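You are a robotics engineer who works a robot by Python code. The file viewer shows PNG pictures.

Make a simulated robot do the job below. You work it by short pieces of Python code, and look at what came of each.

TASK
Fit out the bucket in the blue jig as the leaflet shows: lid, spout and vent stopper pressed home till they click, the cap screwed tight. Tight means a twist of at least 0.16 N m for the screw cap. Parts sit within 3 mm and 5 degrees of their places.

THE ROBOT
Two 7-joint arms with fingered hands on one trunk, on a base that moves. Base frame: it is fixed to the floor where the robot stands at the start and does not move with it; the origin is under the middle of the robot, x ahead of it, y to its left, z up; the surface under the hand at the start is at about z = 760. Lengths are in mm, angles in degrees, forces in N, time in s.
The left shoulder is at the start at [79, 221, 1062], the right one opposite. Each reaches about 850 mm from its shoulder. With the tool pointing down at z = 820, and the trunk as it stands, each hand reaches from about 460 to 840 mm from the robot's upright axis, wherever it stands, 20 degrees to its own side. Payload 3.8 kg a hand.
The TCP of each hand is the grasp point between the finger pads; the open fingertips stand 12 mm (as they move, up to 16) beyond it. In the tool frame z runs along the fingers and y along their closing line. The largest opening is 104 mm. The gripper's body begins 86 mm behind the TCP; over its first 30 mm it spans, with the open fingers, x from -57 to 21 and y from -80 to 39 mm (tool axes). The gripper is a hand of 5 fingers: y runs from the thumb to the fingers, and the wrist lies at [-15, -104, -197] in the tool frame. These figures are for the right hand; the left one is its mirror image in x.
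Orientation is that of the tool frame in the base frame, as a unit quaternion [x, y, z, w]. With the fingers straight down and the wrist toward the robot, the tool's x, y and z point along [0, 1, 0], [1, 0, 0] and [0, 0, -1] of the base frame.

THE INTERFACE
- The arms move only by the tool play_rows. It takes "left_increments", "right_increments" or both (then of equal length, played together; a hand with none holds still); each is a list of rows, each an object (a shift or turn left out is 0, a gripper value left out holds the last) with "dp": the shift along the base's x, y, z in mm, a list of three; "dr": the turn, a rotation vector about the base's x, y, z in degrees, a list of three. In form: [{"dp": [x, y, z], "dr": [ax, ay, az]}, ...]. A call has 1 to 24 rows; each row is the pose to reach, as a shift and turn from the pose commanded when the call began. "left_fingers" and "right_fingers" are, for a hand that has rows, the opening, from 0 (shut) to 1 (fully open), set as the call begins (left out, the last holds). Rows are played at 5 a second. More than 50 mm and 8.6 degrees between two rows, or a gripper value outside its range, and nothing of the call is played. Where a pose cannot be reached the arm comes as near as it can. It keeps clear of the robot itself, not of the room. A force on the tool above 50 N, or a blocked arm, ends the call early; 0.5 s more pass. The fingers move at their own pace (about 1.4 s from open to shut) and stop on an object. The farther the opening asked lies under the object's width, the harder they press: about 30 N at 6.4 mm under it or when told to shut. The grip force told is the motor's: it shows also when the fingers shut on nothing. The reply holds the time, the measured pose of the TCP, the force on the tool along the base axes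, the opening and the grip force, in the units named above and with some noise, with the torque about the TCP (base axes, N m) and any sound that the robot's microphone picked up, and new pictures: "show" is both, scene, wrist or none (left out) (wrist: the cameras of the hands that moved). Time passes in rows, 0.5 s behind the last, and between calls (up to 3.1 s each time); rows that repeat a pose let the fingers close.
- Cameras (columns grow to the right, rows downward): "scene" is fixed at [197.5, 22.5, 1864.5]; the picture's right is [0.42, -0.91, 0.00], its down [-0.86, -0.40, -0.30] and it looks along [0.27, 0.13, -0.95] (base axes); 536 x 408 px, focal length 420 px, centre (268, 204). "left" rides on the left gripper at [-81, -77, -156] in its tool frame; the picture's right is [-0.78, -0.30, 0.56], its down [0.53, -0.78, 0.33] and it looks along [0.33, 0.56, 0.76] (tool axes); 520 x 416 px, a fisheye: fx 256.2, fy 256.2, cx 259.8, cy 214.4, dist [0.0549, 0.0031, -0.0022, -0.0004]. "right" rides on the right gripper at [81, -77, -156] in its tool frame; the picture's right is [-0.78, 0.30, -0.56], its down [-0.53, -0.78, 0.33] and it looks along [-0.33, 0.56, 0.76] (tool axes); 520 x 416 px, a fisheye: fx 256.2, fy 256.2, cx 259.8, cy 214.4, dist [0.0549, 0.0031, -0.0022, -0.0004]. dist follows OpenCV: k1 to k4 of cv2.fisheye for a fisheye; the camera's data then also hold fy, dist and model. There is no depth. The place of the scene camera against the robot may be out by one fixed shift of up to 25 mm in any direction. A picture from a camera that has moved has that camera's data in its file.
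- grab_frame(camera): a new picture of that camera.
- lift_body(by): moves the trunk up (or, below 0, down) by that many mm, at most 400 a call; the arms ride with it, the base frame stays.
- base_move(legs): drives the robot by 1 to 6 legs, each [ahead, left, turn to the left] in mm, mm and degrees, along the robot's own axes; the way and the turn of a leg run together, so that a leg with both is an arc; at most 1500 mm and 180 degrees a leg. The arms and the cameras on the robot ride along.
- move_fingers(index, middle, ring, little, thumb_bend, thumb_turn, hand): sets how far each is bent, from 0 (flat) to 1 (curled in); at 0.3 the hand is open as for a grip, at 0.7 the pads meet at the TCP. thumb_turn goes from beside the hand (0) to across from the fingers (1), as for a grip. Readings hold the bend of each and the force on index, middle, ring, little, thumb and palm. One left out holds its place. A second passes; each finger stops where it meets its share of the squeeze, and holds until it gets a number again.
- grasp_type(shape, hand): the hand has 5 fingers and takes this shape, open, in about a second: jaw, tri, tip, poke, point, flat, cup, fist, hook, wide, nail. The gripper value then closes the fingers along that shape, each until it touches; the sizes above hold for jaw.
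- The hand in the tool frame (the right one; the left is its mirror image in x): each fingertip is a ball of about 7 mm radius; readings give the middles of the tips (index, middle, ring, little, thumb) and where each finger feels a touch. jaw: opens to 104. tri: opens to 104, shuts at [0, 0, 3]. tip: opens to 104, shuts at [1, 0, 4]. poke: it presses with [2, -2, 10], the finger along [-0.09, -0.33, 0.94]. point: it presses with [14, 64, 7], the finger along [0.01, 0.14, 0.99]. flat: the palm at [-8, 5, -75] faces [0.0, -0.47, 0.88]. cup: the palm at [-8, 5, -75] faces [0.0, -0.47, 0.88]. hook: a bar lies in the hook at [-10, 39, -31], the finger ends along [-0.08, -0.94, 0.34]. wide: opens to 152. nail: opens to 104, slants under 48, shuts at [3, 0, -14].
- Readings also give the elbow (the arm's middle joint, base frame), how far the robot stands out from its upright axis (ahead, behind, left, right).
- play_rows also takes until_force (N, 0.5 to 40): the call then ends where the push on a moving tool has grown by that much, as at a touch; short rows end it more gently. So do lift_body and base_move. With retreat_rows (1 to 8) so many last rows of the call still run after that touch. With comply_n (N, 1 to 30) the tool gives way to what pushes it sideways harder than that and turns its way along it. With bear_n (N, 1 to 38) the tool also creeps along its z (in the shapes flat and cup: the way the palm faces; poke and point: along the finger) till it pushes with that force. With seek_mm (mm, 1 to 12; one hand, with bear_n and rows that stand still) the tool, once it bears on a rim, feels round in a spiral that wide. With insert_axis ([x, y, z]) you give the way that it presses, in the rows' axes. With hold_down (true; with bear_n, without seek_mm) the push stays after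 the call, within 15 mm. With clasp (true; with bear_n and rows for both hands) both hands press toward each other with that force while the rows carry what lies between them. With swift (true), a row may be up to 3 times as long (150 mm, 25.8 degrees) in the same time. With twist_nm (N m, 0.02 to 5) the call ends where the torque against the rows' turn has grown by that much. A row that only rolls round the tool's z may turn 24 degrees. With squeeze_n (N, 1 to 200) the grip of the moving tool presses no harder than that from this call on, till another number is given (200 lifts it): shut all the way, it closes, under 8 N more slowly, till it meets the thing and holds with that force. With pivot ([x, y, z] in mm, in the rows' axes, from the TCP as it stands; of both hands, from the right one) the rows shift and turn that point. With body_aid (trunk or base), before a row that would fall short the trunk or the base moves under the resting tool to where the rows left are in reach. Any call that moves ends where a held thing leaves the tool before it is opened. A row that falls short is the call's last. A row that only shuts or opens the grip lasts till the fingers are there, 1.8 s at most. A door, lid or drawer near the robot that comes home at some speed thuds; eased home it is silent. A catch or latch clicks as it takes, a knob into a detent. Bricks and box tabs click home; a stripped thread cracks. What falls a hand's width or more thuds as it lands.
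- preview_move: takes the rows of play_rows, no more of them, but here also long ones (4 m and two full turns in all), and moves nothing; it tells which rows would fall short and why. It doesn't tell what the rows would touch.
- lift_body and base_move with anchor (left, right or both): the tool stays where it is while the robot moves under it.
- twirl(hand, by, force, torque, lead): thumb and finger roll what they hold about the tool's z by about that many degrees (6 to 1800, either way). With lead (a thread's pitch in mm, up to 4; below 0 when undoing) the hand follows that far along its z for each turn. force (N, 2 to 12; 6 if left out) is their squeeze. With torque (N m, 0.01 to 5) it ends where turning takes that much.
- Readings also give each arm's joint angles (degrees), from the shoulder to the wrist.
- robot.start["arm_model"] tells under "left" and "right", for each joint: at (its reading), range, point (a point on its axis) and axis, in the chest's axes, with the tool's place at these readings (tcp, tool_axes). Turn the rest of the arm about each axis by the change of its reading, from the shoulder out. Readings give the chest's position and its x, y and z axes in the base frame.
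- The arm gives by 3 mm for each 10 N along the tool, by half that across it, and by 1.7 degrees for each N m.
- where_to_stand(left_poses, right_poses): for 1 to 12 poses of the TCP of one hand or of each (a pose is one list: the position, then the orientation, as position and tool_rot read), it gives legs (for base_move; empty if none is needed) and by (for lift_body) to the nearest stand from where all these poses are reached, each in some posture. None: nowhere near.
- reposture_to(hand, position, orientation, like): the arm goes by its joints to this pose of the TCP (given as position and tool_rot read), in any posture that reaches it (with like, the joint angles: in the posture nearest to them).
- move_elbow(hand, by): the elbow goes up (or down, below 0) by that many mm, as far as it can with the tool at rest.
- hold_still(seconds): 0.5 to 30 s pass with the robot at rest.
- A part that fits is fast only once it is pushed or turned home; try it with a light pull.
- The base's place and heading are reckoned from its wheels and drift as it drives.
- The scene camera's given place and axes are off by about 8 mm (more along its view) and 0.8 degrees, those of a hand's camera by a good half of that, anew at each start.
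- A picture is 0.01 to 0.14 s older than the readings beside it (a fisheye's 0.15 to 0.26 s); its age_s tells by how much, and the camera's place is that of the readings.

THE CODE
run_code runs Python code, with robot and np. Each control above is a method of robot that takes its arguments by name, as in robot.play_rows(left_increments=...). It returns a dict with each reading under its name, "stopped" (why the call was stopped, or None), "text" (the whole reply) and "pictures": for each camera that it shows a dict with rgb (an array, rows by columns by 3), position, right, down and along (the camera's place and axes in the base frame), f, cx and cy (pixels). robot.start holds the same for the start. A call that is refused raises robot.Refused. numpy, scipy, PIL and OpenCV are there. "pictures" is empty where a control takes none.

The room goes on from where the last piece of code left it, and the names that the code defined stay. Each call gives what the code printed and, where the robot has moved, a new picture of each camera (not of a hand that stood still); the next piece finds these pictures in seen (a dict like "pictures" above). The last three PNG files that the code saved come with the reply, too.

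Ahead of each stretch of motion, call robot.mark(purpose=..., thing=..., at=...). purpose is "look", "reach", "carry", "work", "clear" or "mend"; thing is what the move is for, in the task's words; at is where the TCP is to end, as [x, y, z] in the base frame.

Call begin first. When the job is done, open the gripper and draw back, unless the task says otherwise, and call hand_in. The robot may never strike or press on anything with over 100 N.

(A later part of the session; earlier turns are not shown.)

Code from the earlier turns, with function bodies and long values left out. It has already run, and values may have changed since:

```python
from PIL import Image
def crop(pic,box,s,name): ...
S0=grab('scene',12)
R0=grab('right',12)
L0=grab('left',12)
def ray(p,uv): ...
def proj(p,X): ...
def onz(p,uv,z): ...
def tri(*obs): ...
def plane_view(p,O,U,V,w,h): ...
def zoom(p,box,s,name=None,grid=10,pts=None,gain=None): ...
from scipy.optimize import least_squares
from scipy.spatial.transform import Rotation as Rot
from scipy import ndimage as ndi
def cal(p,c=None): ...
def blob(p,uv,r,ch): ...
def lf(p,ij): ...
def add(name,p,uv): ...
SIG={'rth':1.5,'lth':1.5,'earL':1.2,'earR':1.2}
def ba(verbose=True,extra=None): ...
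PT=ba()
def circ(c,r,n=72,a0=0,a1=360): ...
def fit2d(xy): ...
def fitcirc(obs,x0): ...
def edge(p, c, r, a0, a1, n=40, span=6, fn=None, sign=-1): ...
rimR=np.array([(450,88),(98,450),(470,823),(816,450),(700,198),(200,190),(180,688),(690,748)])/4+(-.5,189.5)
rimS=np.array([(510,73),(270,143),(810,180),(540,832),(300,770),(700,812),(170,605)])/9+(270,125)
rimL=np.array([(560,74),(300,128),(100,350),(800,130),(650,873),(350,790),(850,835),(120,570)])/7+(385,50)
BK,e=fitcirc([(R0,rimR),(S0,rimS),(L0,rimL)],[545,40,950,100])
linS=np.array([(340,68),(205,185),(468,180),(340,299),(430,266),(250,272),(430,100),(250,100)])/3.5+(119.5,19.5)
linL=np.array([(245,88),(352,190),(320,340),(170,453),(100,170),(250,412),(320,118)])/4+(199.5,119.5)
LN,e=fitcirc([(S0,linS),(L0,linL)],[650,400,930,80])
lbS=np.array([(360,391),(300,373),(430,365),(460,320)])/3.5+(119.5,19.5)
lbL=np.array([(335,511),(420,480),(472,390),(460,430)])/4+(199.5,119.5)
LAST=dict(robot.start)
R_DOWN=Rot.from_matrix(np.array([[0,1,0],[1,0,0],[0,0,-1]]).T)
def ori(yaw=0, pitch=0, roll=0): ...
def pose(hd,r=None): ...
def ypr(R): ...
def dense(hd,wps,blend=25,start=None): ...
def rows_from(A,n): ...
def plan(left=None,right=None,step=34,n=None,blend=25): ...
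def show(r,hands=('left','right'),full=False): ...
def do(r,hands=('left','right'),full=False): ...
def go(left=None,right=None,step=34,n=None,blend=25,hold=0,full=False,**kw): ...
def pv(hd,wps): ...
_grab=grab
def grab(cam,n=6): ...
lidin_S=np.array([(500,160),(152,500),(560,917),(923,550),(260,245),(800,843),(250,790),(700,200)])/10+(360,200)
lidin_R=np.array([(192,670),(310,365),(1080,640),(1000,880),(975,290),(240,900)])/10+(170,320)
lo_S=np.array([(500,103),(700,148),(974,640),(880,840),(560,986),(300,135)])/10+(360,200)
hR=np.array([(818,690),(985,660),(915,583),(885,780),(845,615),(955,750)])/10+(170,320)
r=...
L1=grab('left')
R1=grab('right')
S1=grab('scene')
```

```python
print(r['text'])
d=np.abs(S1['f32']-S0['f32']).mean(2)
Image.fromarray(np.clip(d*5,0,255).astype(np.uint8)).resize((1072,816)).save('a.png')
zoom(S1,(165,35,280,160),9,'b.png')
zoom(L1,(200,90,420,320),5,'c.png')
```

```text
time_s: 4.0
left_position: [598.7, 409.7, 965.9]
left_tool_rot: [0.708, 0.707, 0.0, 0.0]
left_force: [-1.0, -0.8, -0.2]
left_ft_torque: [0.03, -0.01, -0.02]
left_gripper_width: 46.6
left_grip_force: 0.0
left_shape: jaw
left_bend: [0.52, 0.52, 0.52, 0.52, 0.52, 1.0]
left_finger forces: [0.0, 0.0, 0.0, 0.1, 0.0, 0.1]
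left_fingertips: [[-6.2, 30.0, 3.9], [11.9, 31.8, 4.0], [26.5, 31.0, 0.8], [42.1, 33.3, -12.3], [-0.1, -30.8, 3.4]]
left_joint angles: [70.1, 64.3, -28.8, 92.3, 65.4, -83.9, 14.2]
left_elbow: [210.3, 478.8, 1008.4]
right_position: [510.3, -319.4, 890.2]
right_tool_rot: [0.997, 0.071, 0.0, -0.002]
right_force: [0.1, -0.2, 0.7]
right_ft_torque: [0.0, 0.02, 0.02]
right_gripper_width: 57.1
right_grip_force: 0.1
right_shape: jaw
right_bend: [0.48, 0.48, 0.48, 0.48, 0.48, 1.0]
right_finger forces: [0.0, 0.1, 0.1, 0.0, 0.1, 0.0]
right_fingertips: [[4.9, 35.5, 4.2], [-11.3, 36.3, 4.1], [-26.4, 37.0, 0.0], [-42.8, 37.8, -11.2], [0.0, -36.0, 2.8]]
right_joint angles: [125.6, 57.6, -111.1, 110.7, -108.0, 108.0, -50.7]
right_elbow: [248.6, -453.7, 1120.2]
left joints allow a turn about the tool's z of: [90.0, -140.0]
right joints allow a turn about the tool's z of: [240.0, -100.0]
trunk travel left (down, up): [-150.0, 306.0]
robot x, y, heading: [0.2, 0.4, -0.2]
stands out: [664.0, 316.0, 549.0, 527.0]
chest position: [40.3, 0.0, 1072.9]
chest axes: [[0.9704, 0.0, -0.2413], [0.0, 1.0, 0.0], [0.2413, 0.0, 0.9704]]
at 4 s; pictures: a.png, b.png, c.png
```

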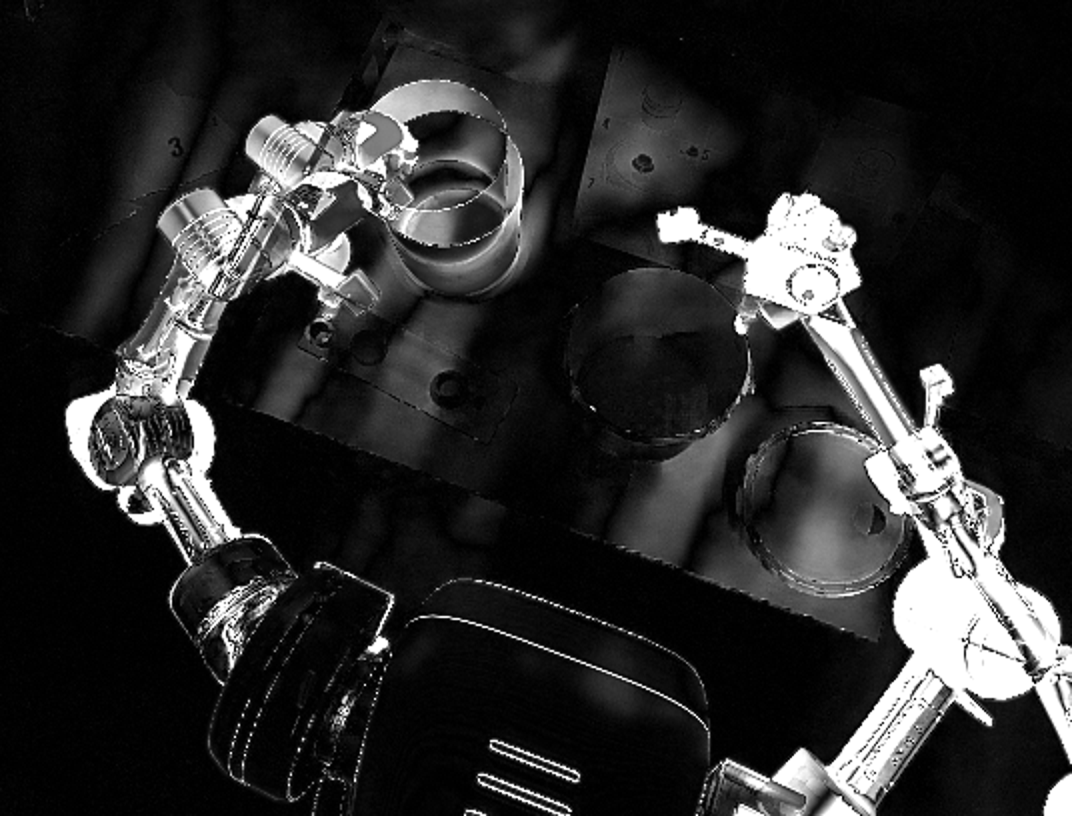

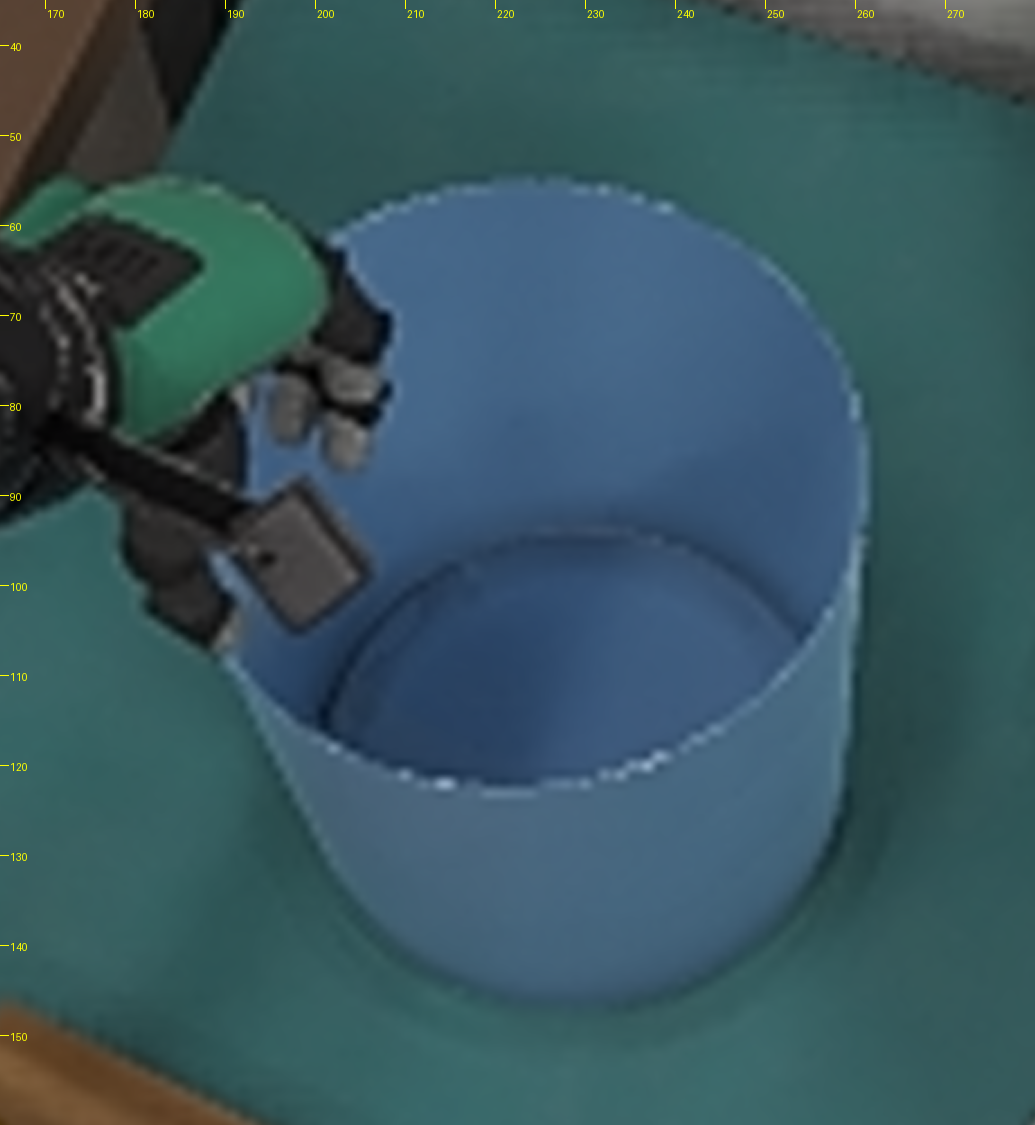

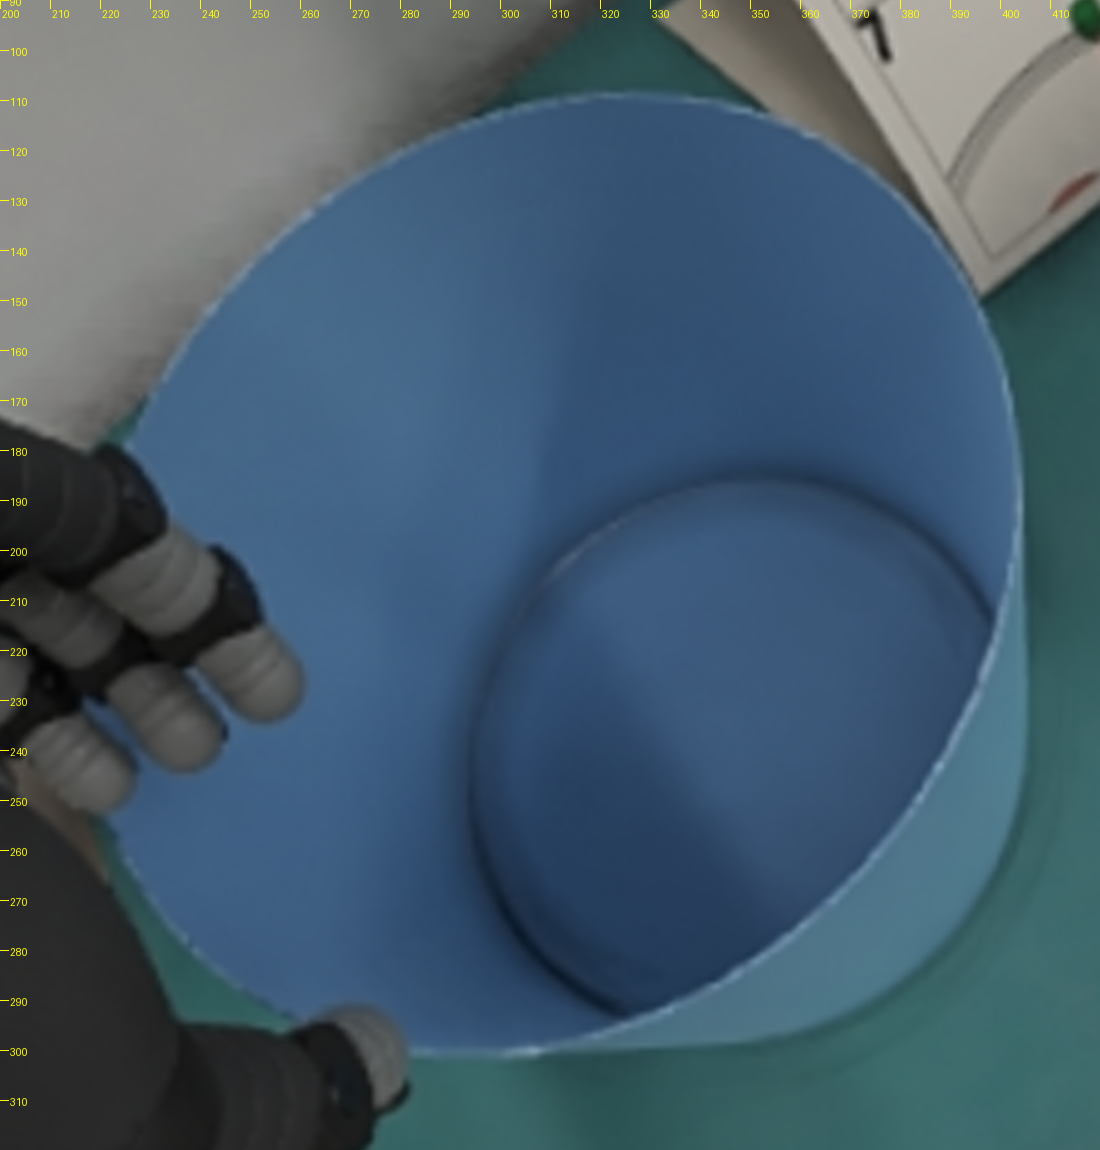

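```python
for n,ch,rad in [('g7','g',6),('g7i','g',6),('rfin','r',6)]:
    add(n,L1,blob(L1,proj(cal(L1),PT[n])[0],rad,ch))
add('BL',L1,(200+979/5,90+297/5))
add('red',L1,blob(L1,(385,390),26,'r') if False else (385.5,390.3)); SIG['red']=0.8
add('bolt2',L1,blob(L1,(506.5,176),7,'w'));add('bolt2',L0,blob(L0,(405,174.8),5,'w'))
add('bFL',L1,(310,371.8));add('bFL',L0,(281,302))
for n,ch,rad in [('rfin','r',4),('gtop','g',3),('g7i','g',4)]:
    add(n,S1,blob(S1,proj(cal(S1),PT[n])[0],rad,ch))
hp=edge(R1,[505,-286,796],20.5,0,350,36,span=6,fn=lambda a:a[...,2],sign=1)
c_,r_=fit2d(onz(cal(R1),hp,796)[:,:2]);print(c_,r_)
add('hole',R1,proj(cal(R1),[*c_,796])[0])
PT=ba()
linS=np.array([(540,181),(400,203),(760,258),(864,450),(800,650),(650,763),(500,792),(330,746)])/9+(165,35)
linL=np.array([(630,93),(310,212),(165,380),(900,200),(1020,500),(935,775),(720,970),(500,1051),(190,940)])/5+(200,90)
LN,e=fitcirc([(S1,linS),(L1,linL)],[650,380,930,96]);print('liner',LN,e)
print('bucket',fitcirc([(R0,rimR),(S0,rimS),(L0,rimL)],[545,40,950,100]))
zoom(R1,(40,235,280,416),5,'a.png')
zoom(R1,(130,240,240,340),11,'b.png')
```

```text
[ 504.58719712 -285.33423639] 20.463445776346948
g7 [763.  156.5 809. ] [[-0.0, 0.1], [-0.0, 0.0], [0.1, -0.1], [0.0, 0.0]]
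g7i [784.2 100.6 838.9] [[-0.0, 0.0], [-0.0, -0.0], [0.1, 0.0], [0.1, -0.1]]
y5i [837.4 -30.8 915.7] [[0.0, -0.0], [0.1, 0.0], [-0.0, -0.0]]
b2 [863.2  28.1 964.2] [[-0.1, 0.0], [0.1, -0.0], [-0.0, -0.2]]
rfin [777.4  28.2 820. ] [[0.0, 0.1], [-0.1, 0.0], [0.0, 0.0], [0.0, -0.1]]
gtop [ 786.6 -111.7  821.6] [[0.1, 0.1], [-0.1, 0.0], [-0.0, -0.0]]
y5 [815.9  25.1 885.2] [[-0.0, -0.0], [0.1, 0.0], [-0.0, -0.1]]
TL [ 882.6  240.1 1024.8] [[-0.0, -0.1], [0.2, 0.1], [-0.0, 0.1]]
TR [ 911.  -179.8 1024.2] [[0.0, 0.0], [-0.0, -0.0]]
BL [732.4 230.5 762.7] [[0.2, 0.0], [-0.1, 0.2], [-0.4, 0.1], [0.1, -0.1]]
bFR [487.8 194.3 768.3] [[0.4, 0.1], [0.0, 0.1], [-0.1, -0.1]]
bNR [396.9 200.1 765.9] [[-0.0, 0.0], [-0.0, -0.0]]
green [444.4 232.7 782.9] [[-0.0, 0.0], [-0.0, -0.0]]
red [450.9 404.4 788.9] [[0.4, 0.1], [0.1, -0.0], [-0.2, 0.1]]
yel [438.6 467.8 806.5] [[-0.1, -0.1], [0.1, -0.0]]
spout [443.7 277.7 794.7] [[-0.2, 0.2], [-0.0, -0.2]]
bolt [433.   32.9 786.2] [[-0.1, 0.1], [-0.0, -0.1]]
vent [ 489.3 -161.3  798.3] [[-0.0, 0.0], [0.0, -0.0]]
hole [ 504.8 -283.9  797.1] [[-0.2, 0.1], [0.2, 0.0], [-0.0, -0.0]]
earL [536.4 156.4 923.8] [[0.0, -0.2], [0.1, 0.1], [-0.0, -0.0]]
earR [552.2 -76.6 921.4] [[-0.1, 0.0], [0.1, -0.0]]
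bolt2 [594.4 141.7 785.1] [[-0.0, 0.0], [-0.0, -0.0]]
bFL [505.3 497.4 765.6] [[-0.3, 0.1], [0.6, -0.2]]
rth [ 547.5  -28.3 1090.2] [[-0.1, -0.3]]
lth [ 386.8  334.4 1111.2] [[1.2, -0.2]]
{'scene': array([ 0.09, 23.29,  3.36, -0.69, -0.53,  0.43]), 'left': array([1.32, 0.76, 3.62, 0.09, 0.34, 0.24]), 'right': array([ 0.83, -2.35, -3.55, -0.15,  0.26,  0.13])}
liner [657.98740147 370.94349631 925.81326345  96.65543824] 0.6643349590746613
bucket (array([546.0132386 ,  40.42367236, 943.89918055, 104.63539362]), np.float64(1.0836469042865884))
at 4 s; pictures: a.png, b.png
```

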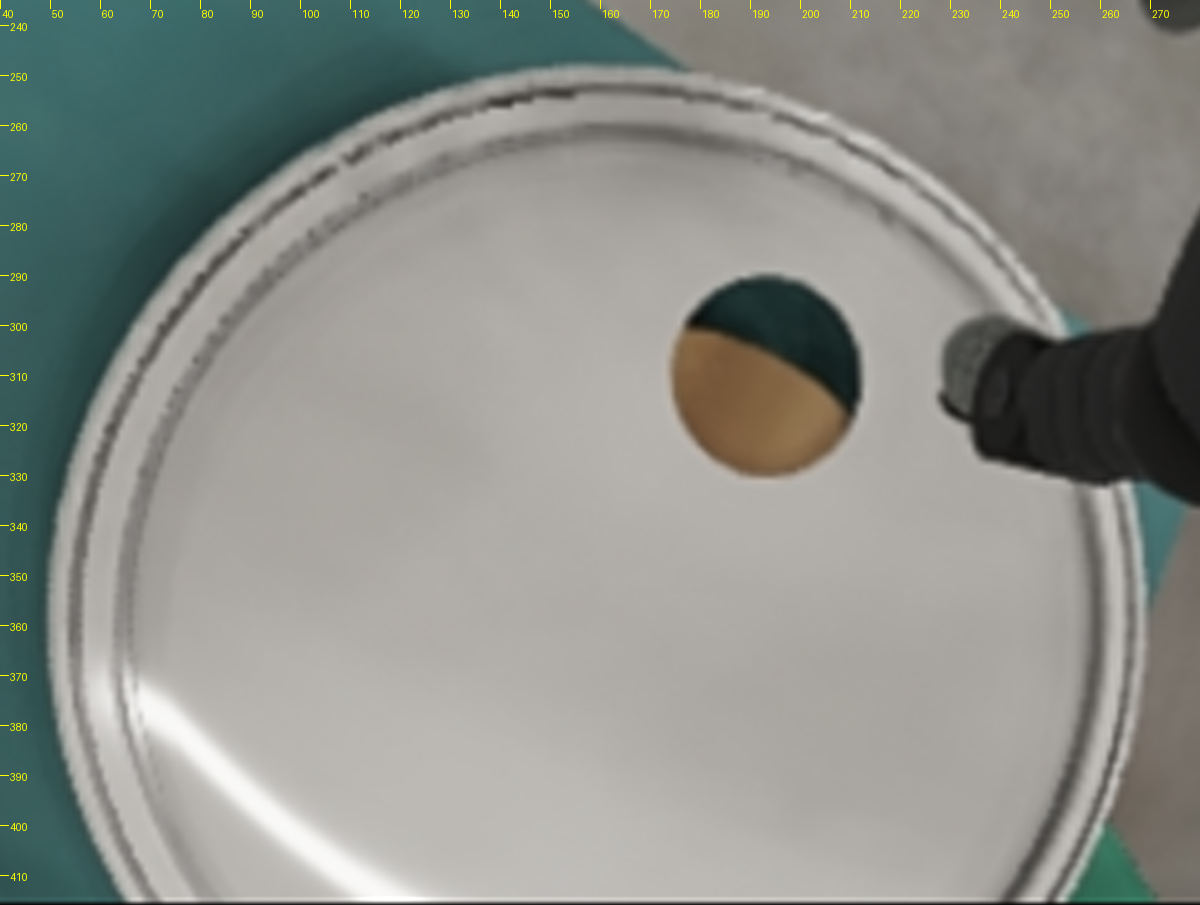

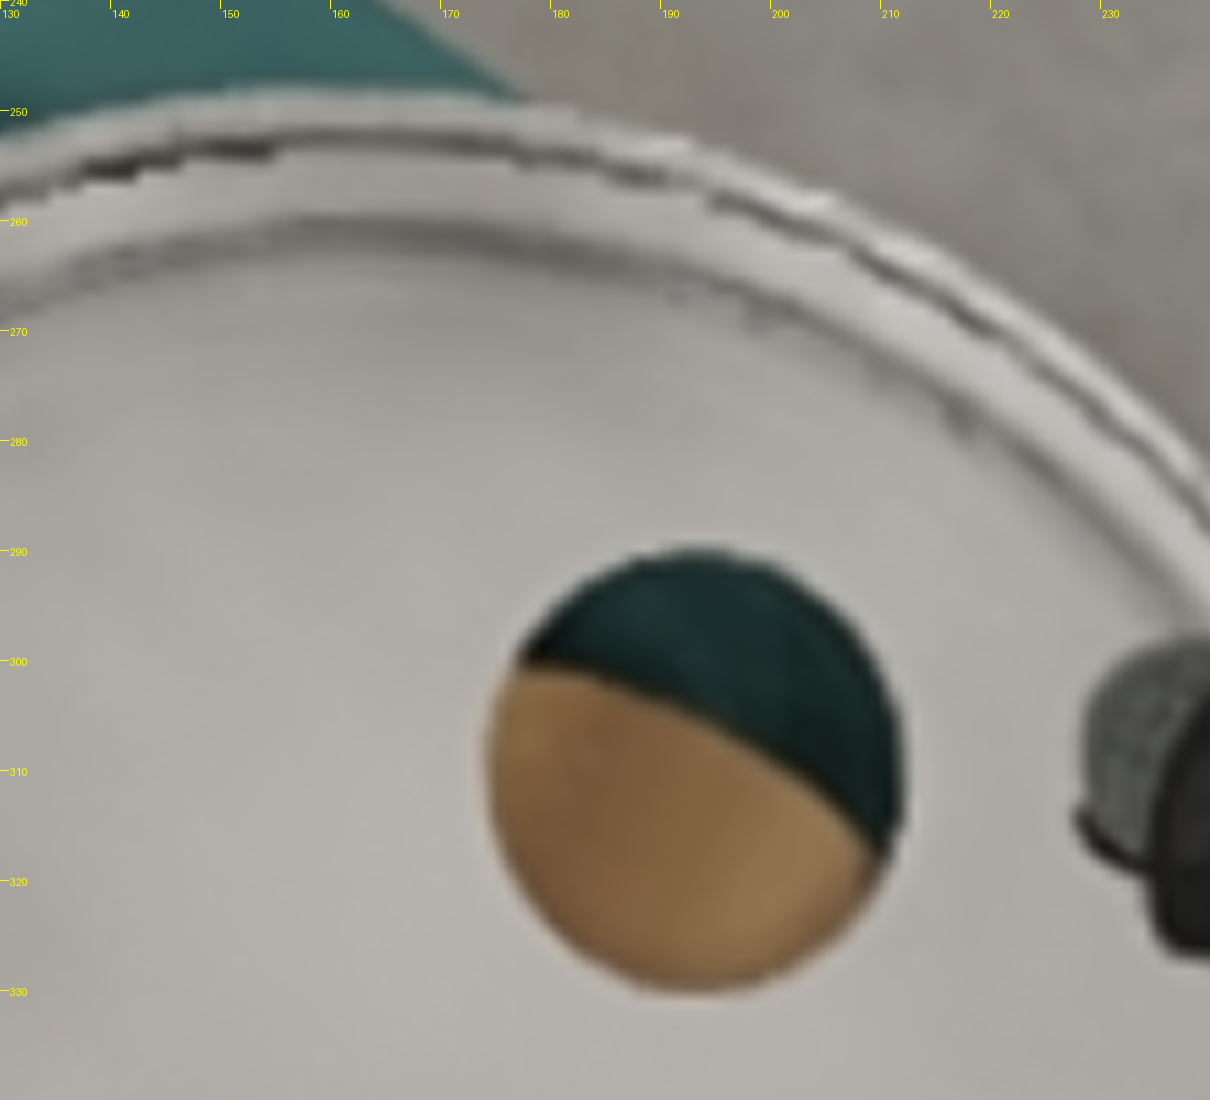

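```python
robot.mark(purpose='reach',thing='liner',at=[563,369,912])
r=go(left=[([563,369,950],ori(0)),([563,369,912],ori(0))],blend=18,step=25)
r=do(robot.play_rows(left_increments=[{'dp':[0,0,0]}],left_fingers=0.0),['left'],True)
L2=grab('left',3)
robot.mark(purpose='carry',thing='liner',at=[563,369,970])
r=go(left=[([563,369,970],ori(0))],step=18,full=True)
L3=grab('left',3);S3=grab('scene',3)
zoom(L2,(0,0,520,416),2.2,'a.png',grid=20,pts=[proj(cal(L2),circ(LN[:3],LN[3]))])
zoom(L3,(0,0,520,416),2.2,'b.png',grid=20,pts=[proj(cal(L3),circ(LN[:3]+[0,0,58],LN[3]))])
```

```text
t 5.4 stopped: None
  | left joints allow a turn about the tool's z of: [110.0, -170.0]
left [561.1 368.3 912.6] ypr [-0.1  0.   0. ] F [-0.4, -0.1, -0.3] T [0.04, 0.0, -0.03] w 46.6 g 0.0 ff [0.0, 0.0, 0.0, 0.0, 0.0, 0.0] q [55.9, 72.6, -27.2, 107.6, 66.2, -75.4, 25.6]
t 7.5 stopped: None
  | left joints allow a turn about the tool's z of: [110.0, -170.0]
left [561.2 368.5 913. ] ypr [-0.1  0.   0. ] F [1.1, -0.4, 0.3] T [-0.01, 0.0, 0.04] w 0.7 g 15.6 ff [0.8, 0.0, 0.0, 0.0, 0.5, 0.0] q [55.9, 72.6, -27.2, 107.5, 66.2, -75.5, 25.5]
   tips [[-5.7, 6.0, 3.6], [11.1, 5.0, 4.2], [26.8, 4.9, -0.4], [43.0, 11.1, -12.0], [0.3, -13.1, 3.1]] bend [0.69, 0.7, 0.71, 0.69, 0.68, 1.0] elbow [165.3, 497.7, 1006.0]
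t 9.0 stopped: None
  | left joints allow a turn about the tool's z of: [100.0, -140.0]
left [564.5 369.5 968.8] ypr [-0.1  0.1  0.1] F [0.0, -0.6, -1.4] T [0.01, 0.05, -0.01] w 0.0 g 30.1 ff [18.4, 6.7, 3.5, 0.2, 26.1, 0.0] q [65.5, 68.3, -26.2, 104.4, 67.0, -85.6, 23.0]
   tips [[-5.7, 6.0, 3.6], [13.1, 2.4, 2.9], [27.2, 3.5, 0.2], [41.9, 7.3, -12.3], [-2.6, -6.2, 2.4]] bend [0.69, 0.71, 0.71, 0.71, 0.69, 1.0] elbow [190.9, 488.6, 1012.3]
at 9 s; pictures: scene, left, a.png, b.png
```

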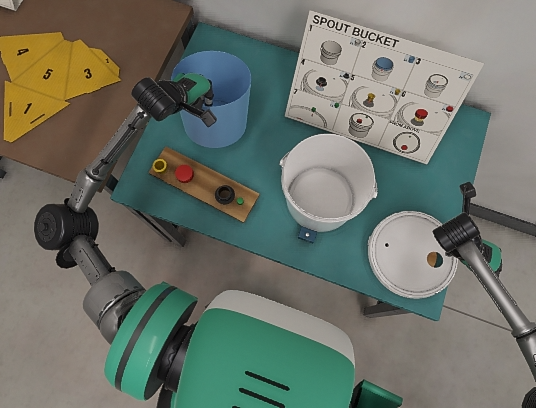

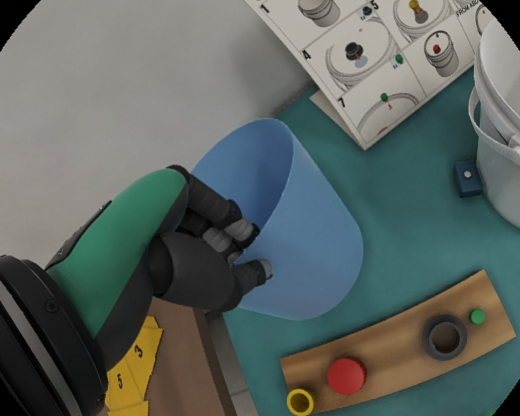

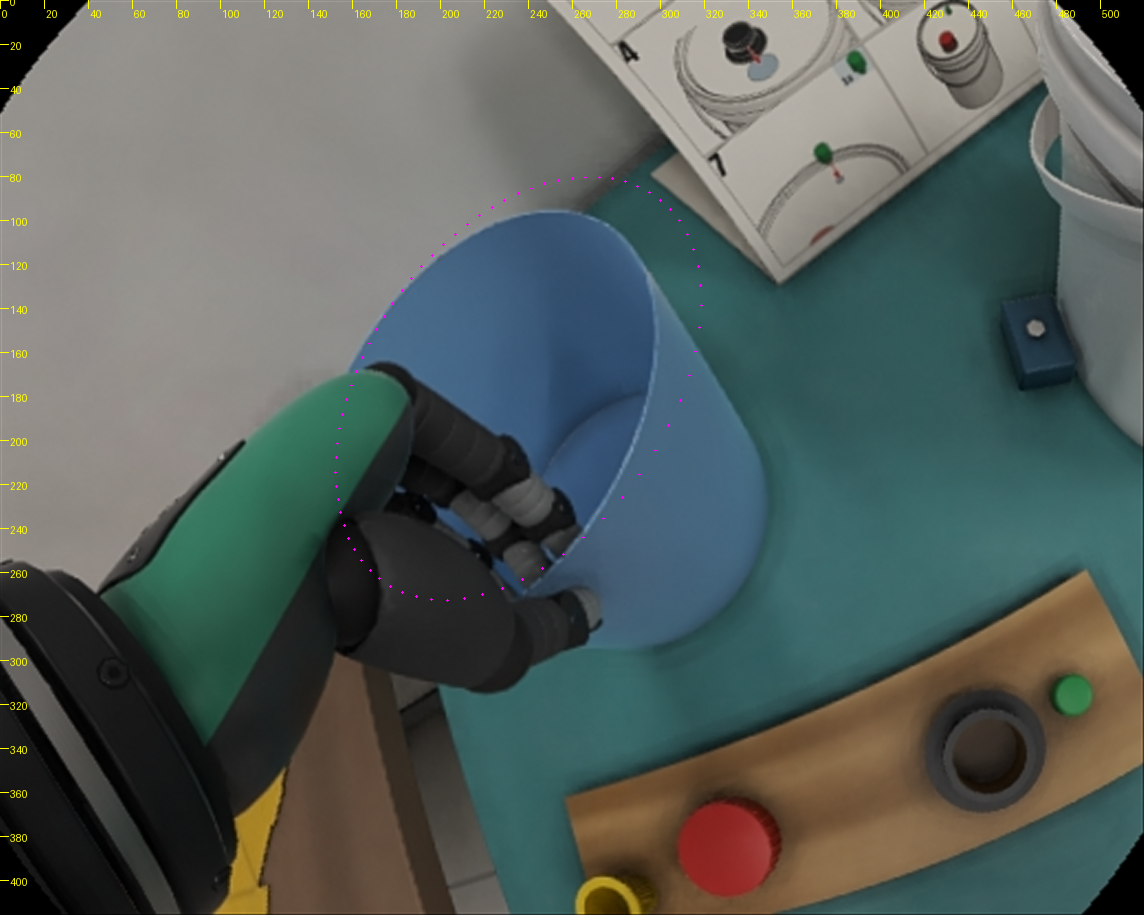

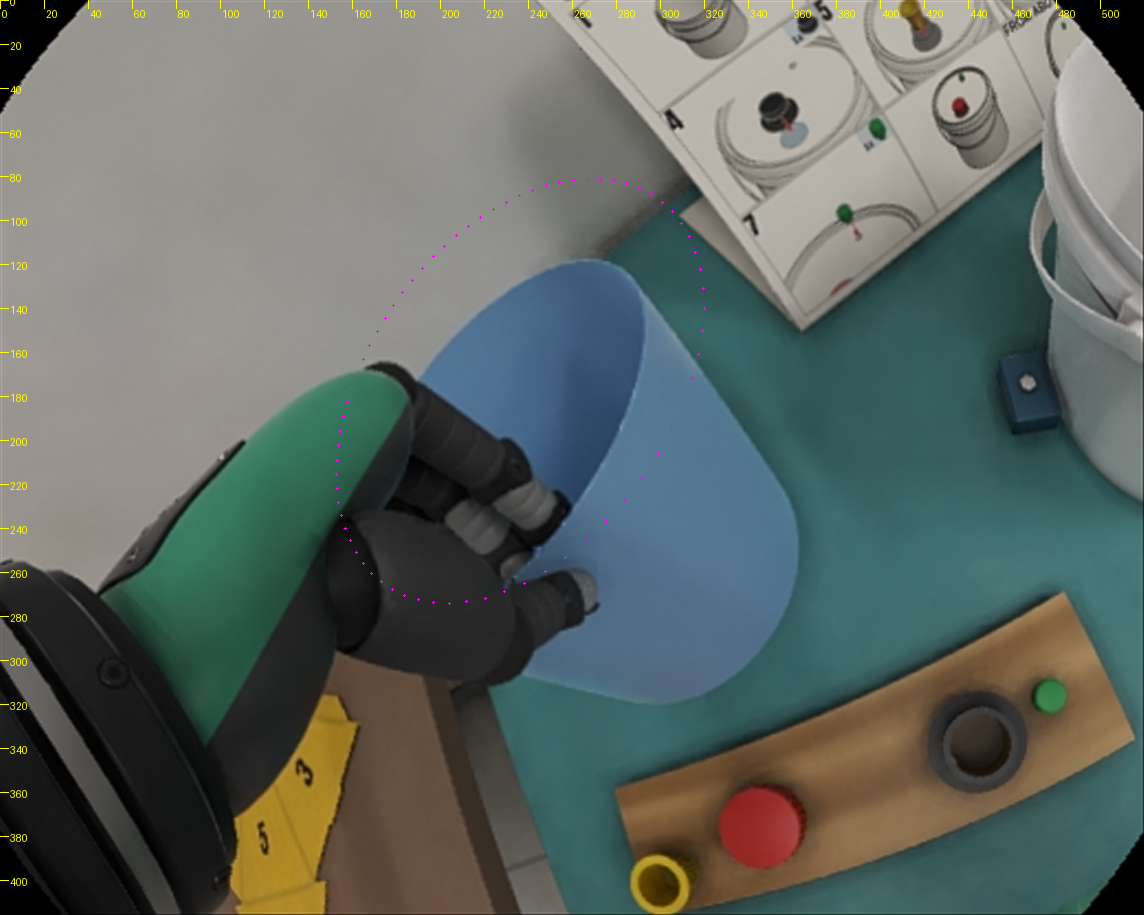

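```python
zoom(S3,(160,35,275,160),9,'a.png')
zoom(L3,(180,105,375,330),5,'b.png')
```

```text
at 9 s; pictures: a.png, b.png
```

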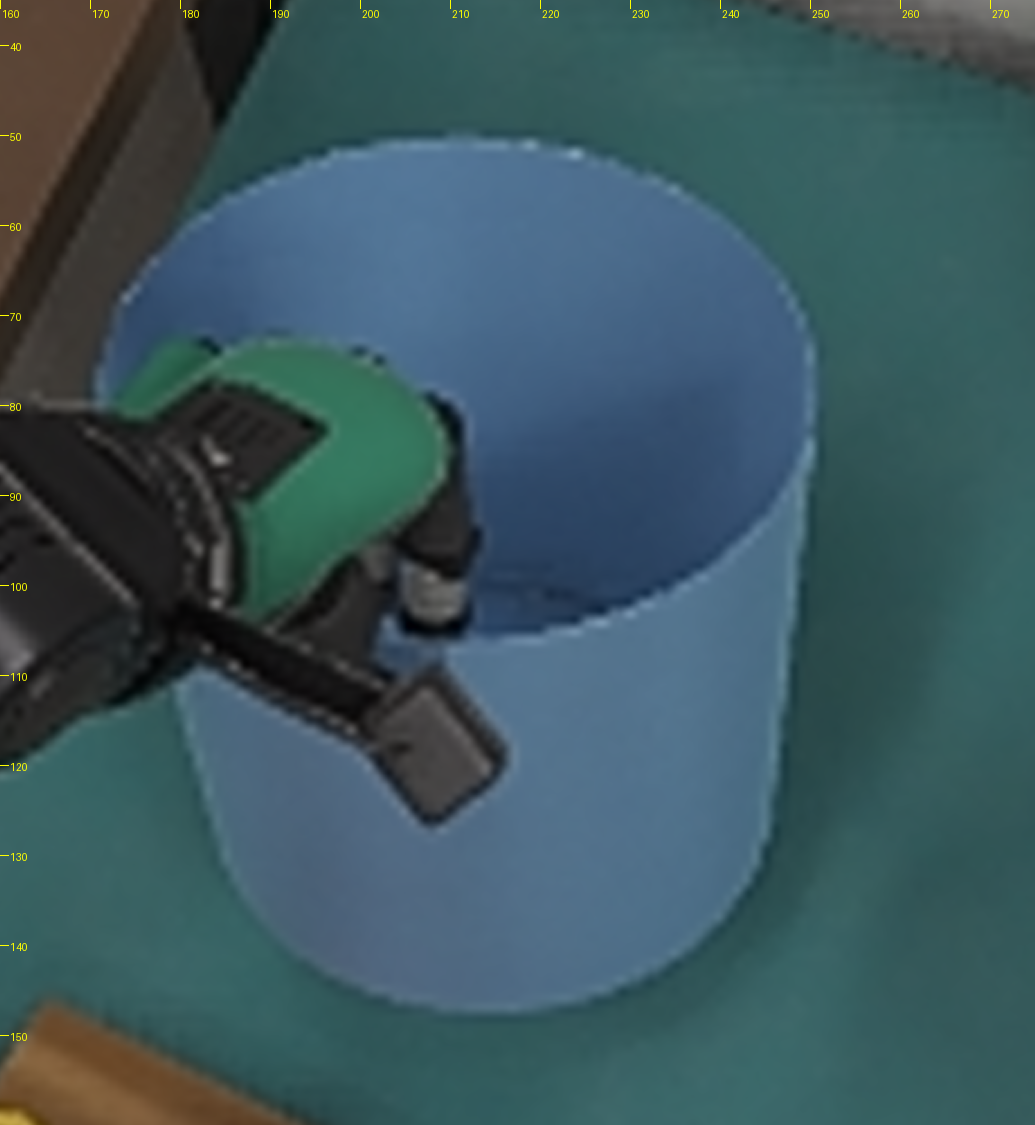

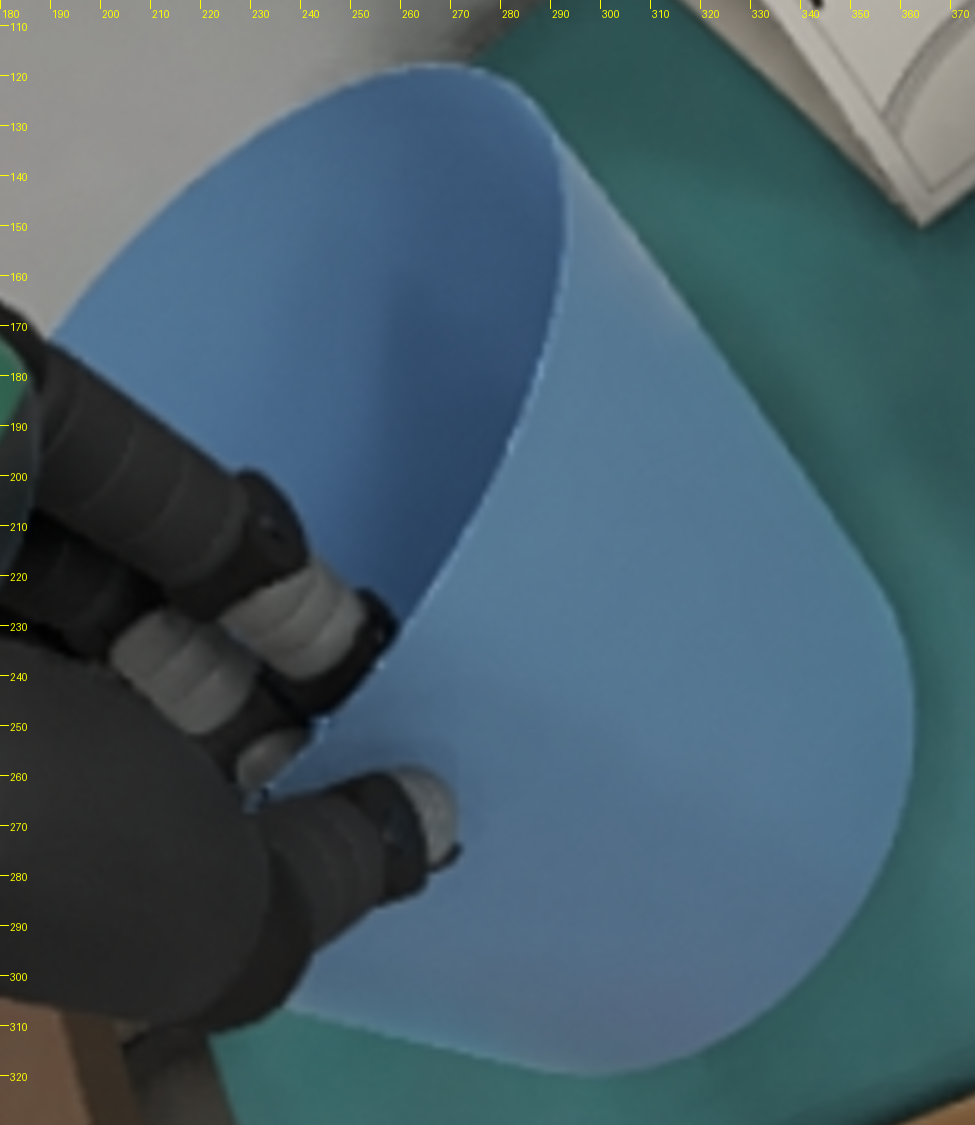

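```python
def nrm(a,b): n=np.array([np.tan(np.radians(a)),np.tan(np.radians(b)),1.]);return n/np.linalg.norm(n)
def onplane(p,uv,c,n):
    d=ray(p,uv);t=((c-p['position'])@n)/(d@n);return p['position']+d*t[:,None]
def circ3(c,n,r,k=72):
    u=np.cross(n,[0,1,0]);u/=np.linalg.norm(u);v=np.cross(n,u);a=np.linspace(0,2*np.pi,k,endpoint=False)
    return c+r*(np.outer(np.cos(a),u)+np.outer(np.sin(a),v))
def fitpose(obs,x0):
    # obs: (picture, pixels, radius, height along the axis)
    def res(x):
        n=nrm(*x[3:5]);out=[]
        for p,uv,rad,hh in obs:
            c=x[:3]+hh*n;out.append(np.linalg.norm(onplane(cal(p),uv,c,n)-c,axis=1)-rad)
        return np.concatenate(out)
    s=least_squares(res,x0,loss='soft_l1',f_scale=0.7);return s.x,np.std(s.fun)
a=np.array([(470,137),(125,300),(200,213),(680,190),(813,370),(780,490),(680,585),(560,632)])/9+(160,35)
b=np.array([(440,64),(260,127),(90,290),(520,95),(567,215),(530,410),(430,585),(320,725)])/5+(180,105)
ab=np.array([(490,1013),(300,960),(700,940)])/9+(160,35);bb=np.array([(915,720),(800,980),(650,1068)])/5+(180,105)
x,e=fitpose([(S3,a,96.65,0),(L3,b,96.65,0)],[650,390,960,10,0]);print(x,e)
n_=nrm(*x[3:5])
for p,uv in [(S3,ab),(L3,bb)]:
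    c=x[:3]-163*n_;print(np.linalg.norm(onplane(cal(p),uv,c,n_)-c,axis=1))
p,R=pose('left')
LC=R.inv().apply(x[:3]-p);LNn=R.inv().apply(n_);print(LC,LNn)
ax=np.cross(n_,[0,0,1]);Rup=Rot.from_rotvec(ax/np.linalg.norm(ax)*np.arcsin(np.linalg.norm(ax)))*R
print(ypr(Rup),Rup.apply(LC))
BK=np.array([546.0,40.4,943.9,104.6])
for yw in (0,-20,-35):
    Rr=Rot.from_euler('z',yw,degrees=True)*Rup;off=Rr.apply(LC)
    print(yw,BK[:3]-off)
    pv('left',[([560,360,1120],Rup),(np.r_[BK[:2]-off[:2],1120],Rr),(np.r_[BK[:2]-off[:2],955],Rr)])
```

```text
[653.77283991 396.96528462 964.78748285  14.5931377    3.2501359 ] 1.3993168971343155
[88.52018342 88.10649018 87.47619161]
[83.78158257 84.36584304 84.92387391]
[27.58583204 89.23954426  3.92526537] [ 0.05659226  0.25012913 -0.96655716]
[ -0.5 -14.5   3.4] [87.21600694 27.01666096 20.08856045]
0 [458.78399306  13.38333904 923.81143955]
every row is in reach
left fingertips at the last pose, as now bent (base frame): [[466.0, 8.0, 952.0], [462.0, 27.0, 953.0], [462.0, 41.0, 957.0], [461.0, 55.0, 971.0], [453.0, 12.0, 951.0]]
-20 [454.80351961  44.84227425 923.81143955]
every row is in reach
left fingertips at the last pose, as now bent (base frame): [[460.0, 37.0, 952.0], [462.0, 56.0, 953.0], [467.0, 69.0, 957.0], [471.0, 83.0, 971.0], [449.0, 45.0, 951.0]]
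-35 [459.0607095   68.2942934  923.81143955]
every row is in reach
left fingertips at the last pose, as now bent (base frame): [[462.0, 59.0, 952.0], [469.0, 77.0, 953.0], [477.0, 89.0, 957.0], [485.0, 101.0, 971.0], [453.0, 70.0, 951.0]]
at 9 s; pictures: scene
```

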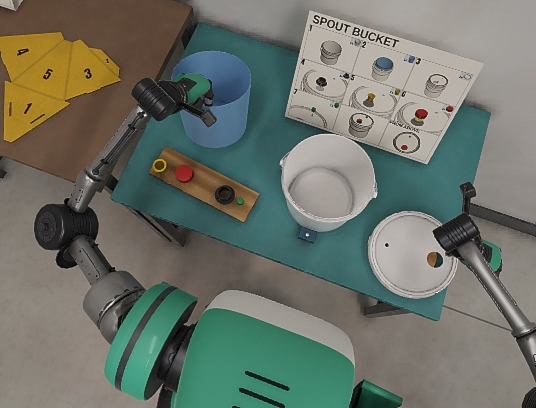

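```python
Rr=Rot.from_euler('z',-20,degrees=True)*Rup;off=Rr.apply(LC)
tgt=np.r_[BK[:2]-off[:2],1105]
robot.mark(purpose='carry',thing='liner',at=[455,45,955])
r=go(left=[([545,345,1122],Rup),(np.r_[tgt[:2],1125],Rr),(tgt,Rr)],step=30,blend=35,full=True)
L4=grab('left',3);S4=grab('scene',3)
p,R=pose('left');c=p+R.apply(LC);n_=R.apply(LNn)
zoom(L4,(120,60,440,380),3.5,'a.png',grid=20,pts=[proj(cal(L4),circ3(c,n_,96.65)),proj(cal(L4),circ(BK[:3],BK[3])),proj(cal(L4),circ3(c-163*n_,n_,84))])
zoom(S4,(260,85,410,245),7,'b.png',pts=[proj(cal(S4),circ3(c,n_,96.65)),proj(cal(S4),circ(BK[:3],BK[3])),proj(cal(S4),circ3(c-163*n_,n_,84))])
```

```text
t 13.7 stopped: None
  | left joints allow a turn about the tool's z of: [210.0, -140.0]
left [ 454.2   44.  1105.4] ypr [-19.9 -14.6   3.2] F [-0.3, -0.2, -0.4] T [-0.02, 0.07, 0.04] w 0.0 g 30.2 ff [18.3, 7.1, 3.2, 1.5, 30.7, 0.0] q [107.3, 37.1, -51.9, 126.1, 66.4, -101.5, 57.3]
   tips [[-5.7, 6.0, 3.6], [8.8, 1.8, 2.0], [27.5, 3.2, -1.3], [42.0, 4.4, -12.3], [-1.5, -6.3, 2.2]] bend [0.7, 0.72, 0.71, 0.71, 0.69, 1.0] elbow [323.2, 379.5, 1094.7]
at 14 s; pictures: scene, left, a.png, b.png
```

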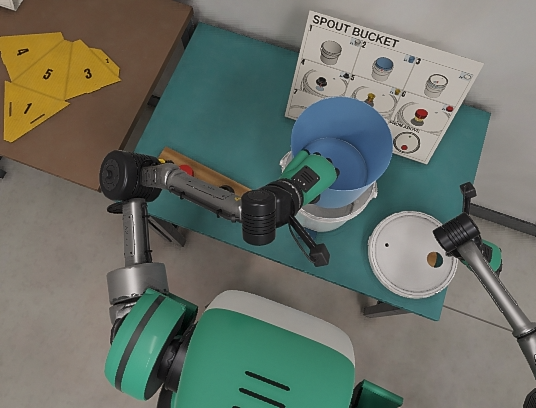

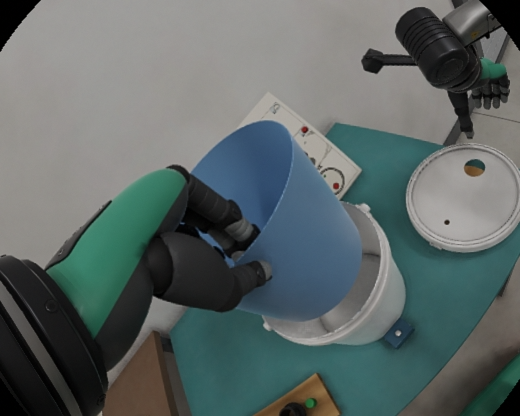

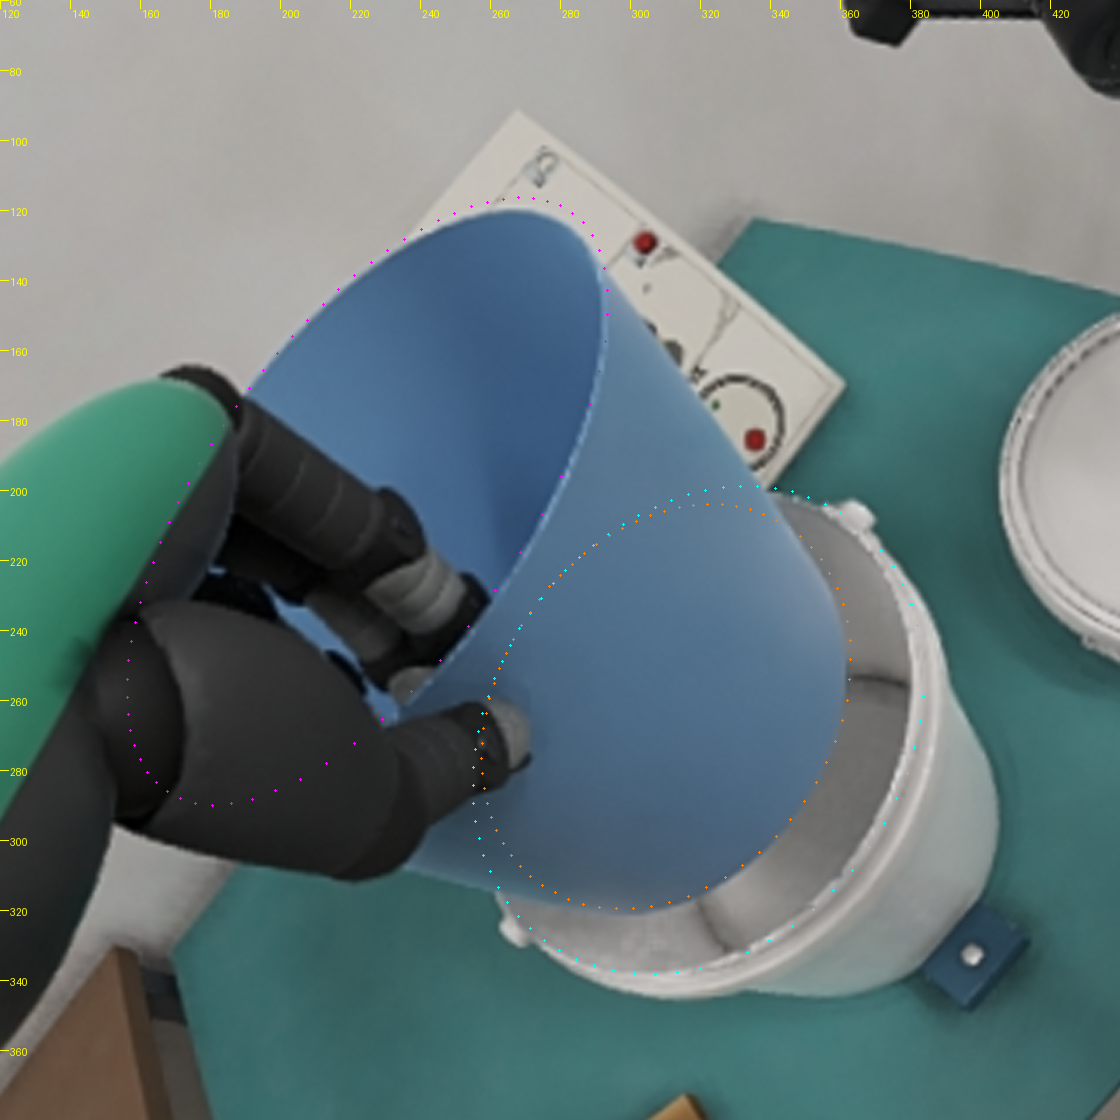

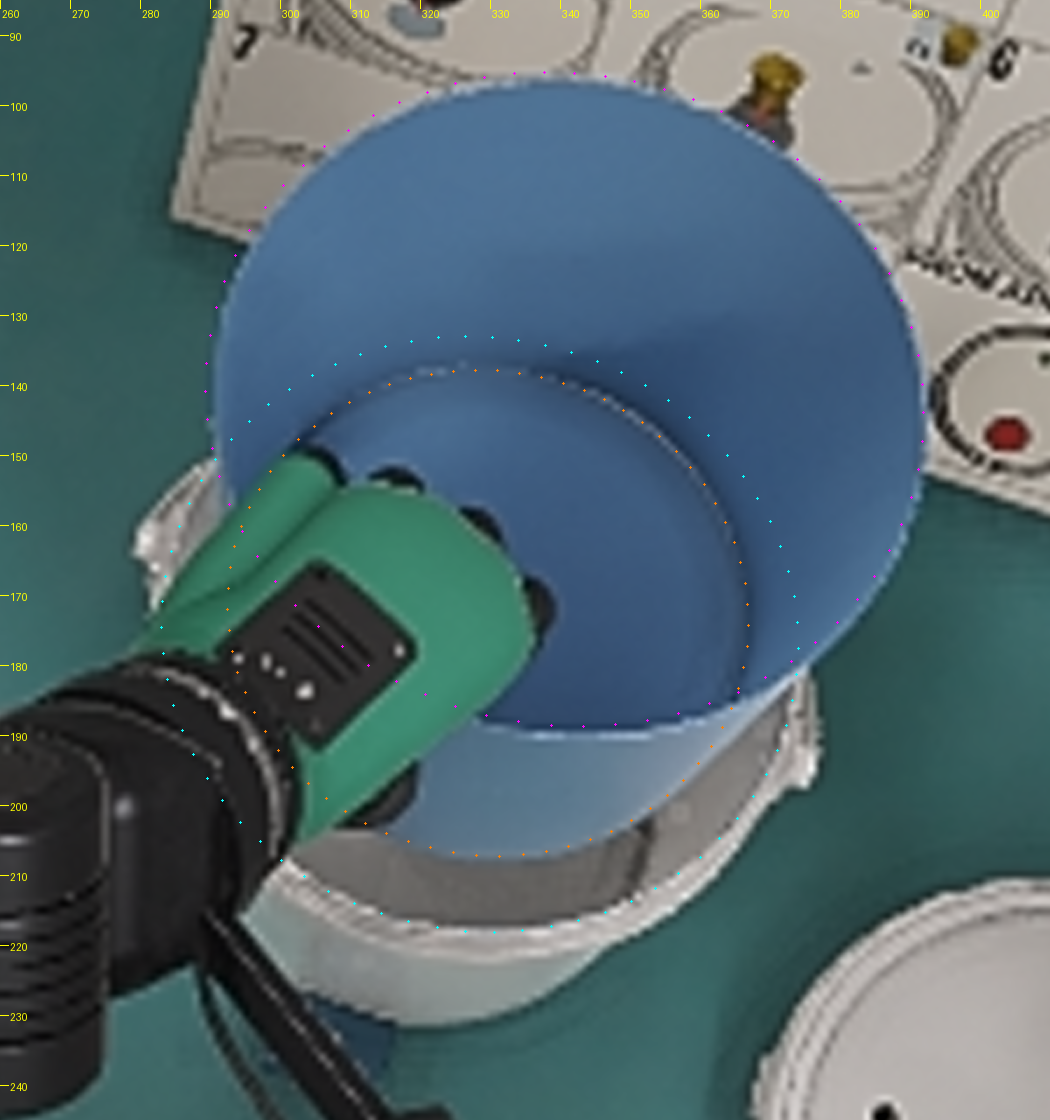

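```python
tgt=tgt+[1,0,0]
r=go(left=[(np.r_[tgt[:2],962],Rr)],step=18,full=True)
L5=grab('left',3);S5=grab('scene',3)
zoom(L5,(120,60,440,380),3.5,'a.png',grid=20,pts=[proj(cal(L5),circ(BK[:3],BK[3]))])
zoom(L4,(390,120,520,270),8,'b.png')
```

```text
t 16.5 stopped: None
  | left joints allow a turn about the tool's z of: [230.0, -100.0]
left [456.7  45.  962.1] ypr [-20.8 -14.6   3.4] F [-0.4, -0.2, -0.9] T [-0.01, 0.03, 0.02] w 0.0 g 29.9 ff [18.4, 5.8, 3.4, 1.4, 29.0, 0.0] q [91.3, 46.8, -64.5, 139.4, 47.6, -88.7, 62.7]
   tips [[-5.7, 6.0, 3.6], [9.5, 3.2, 2.2], [27.5, 3.2, -1.3], [40.7, 4.9, -12.7], [-1.5, -6.3, 2.2]] bend [0.7, 0.71, 0.71, 0.72, 0.69, 1.0] elbow [294.7, 415.9, 1027.5]
at 17 s; pictures: scene, left, a.png, b.png
```

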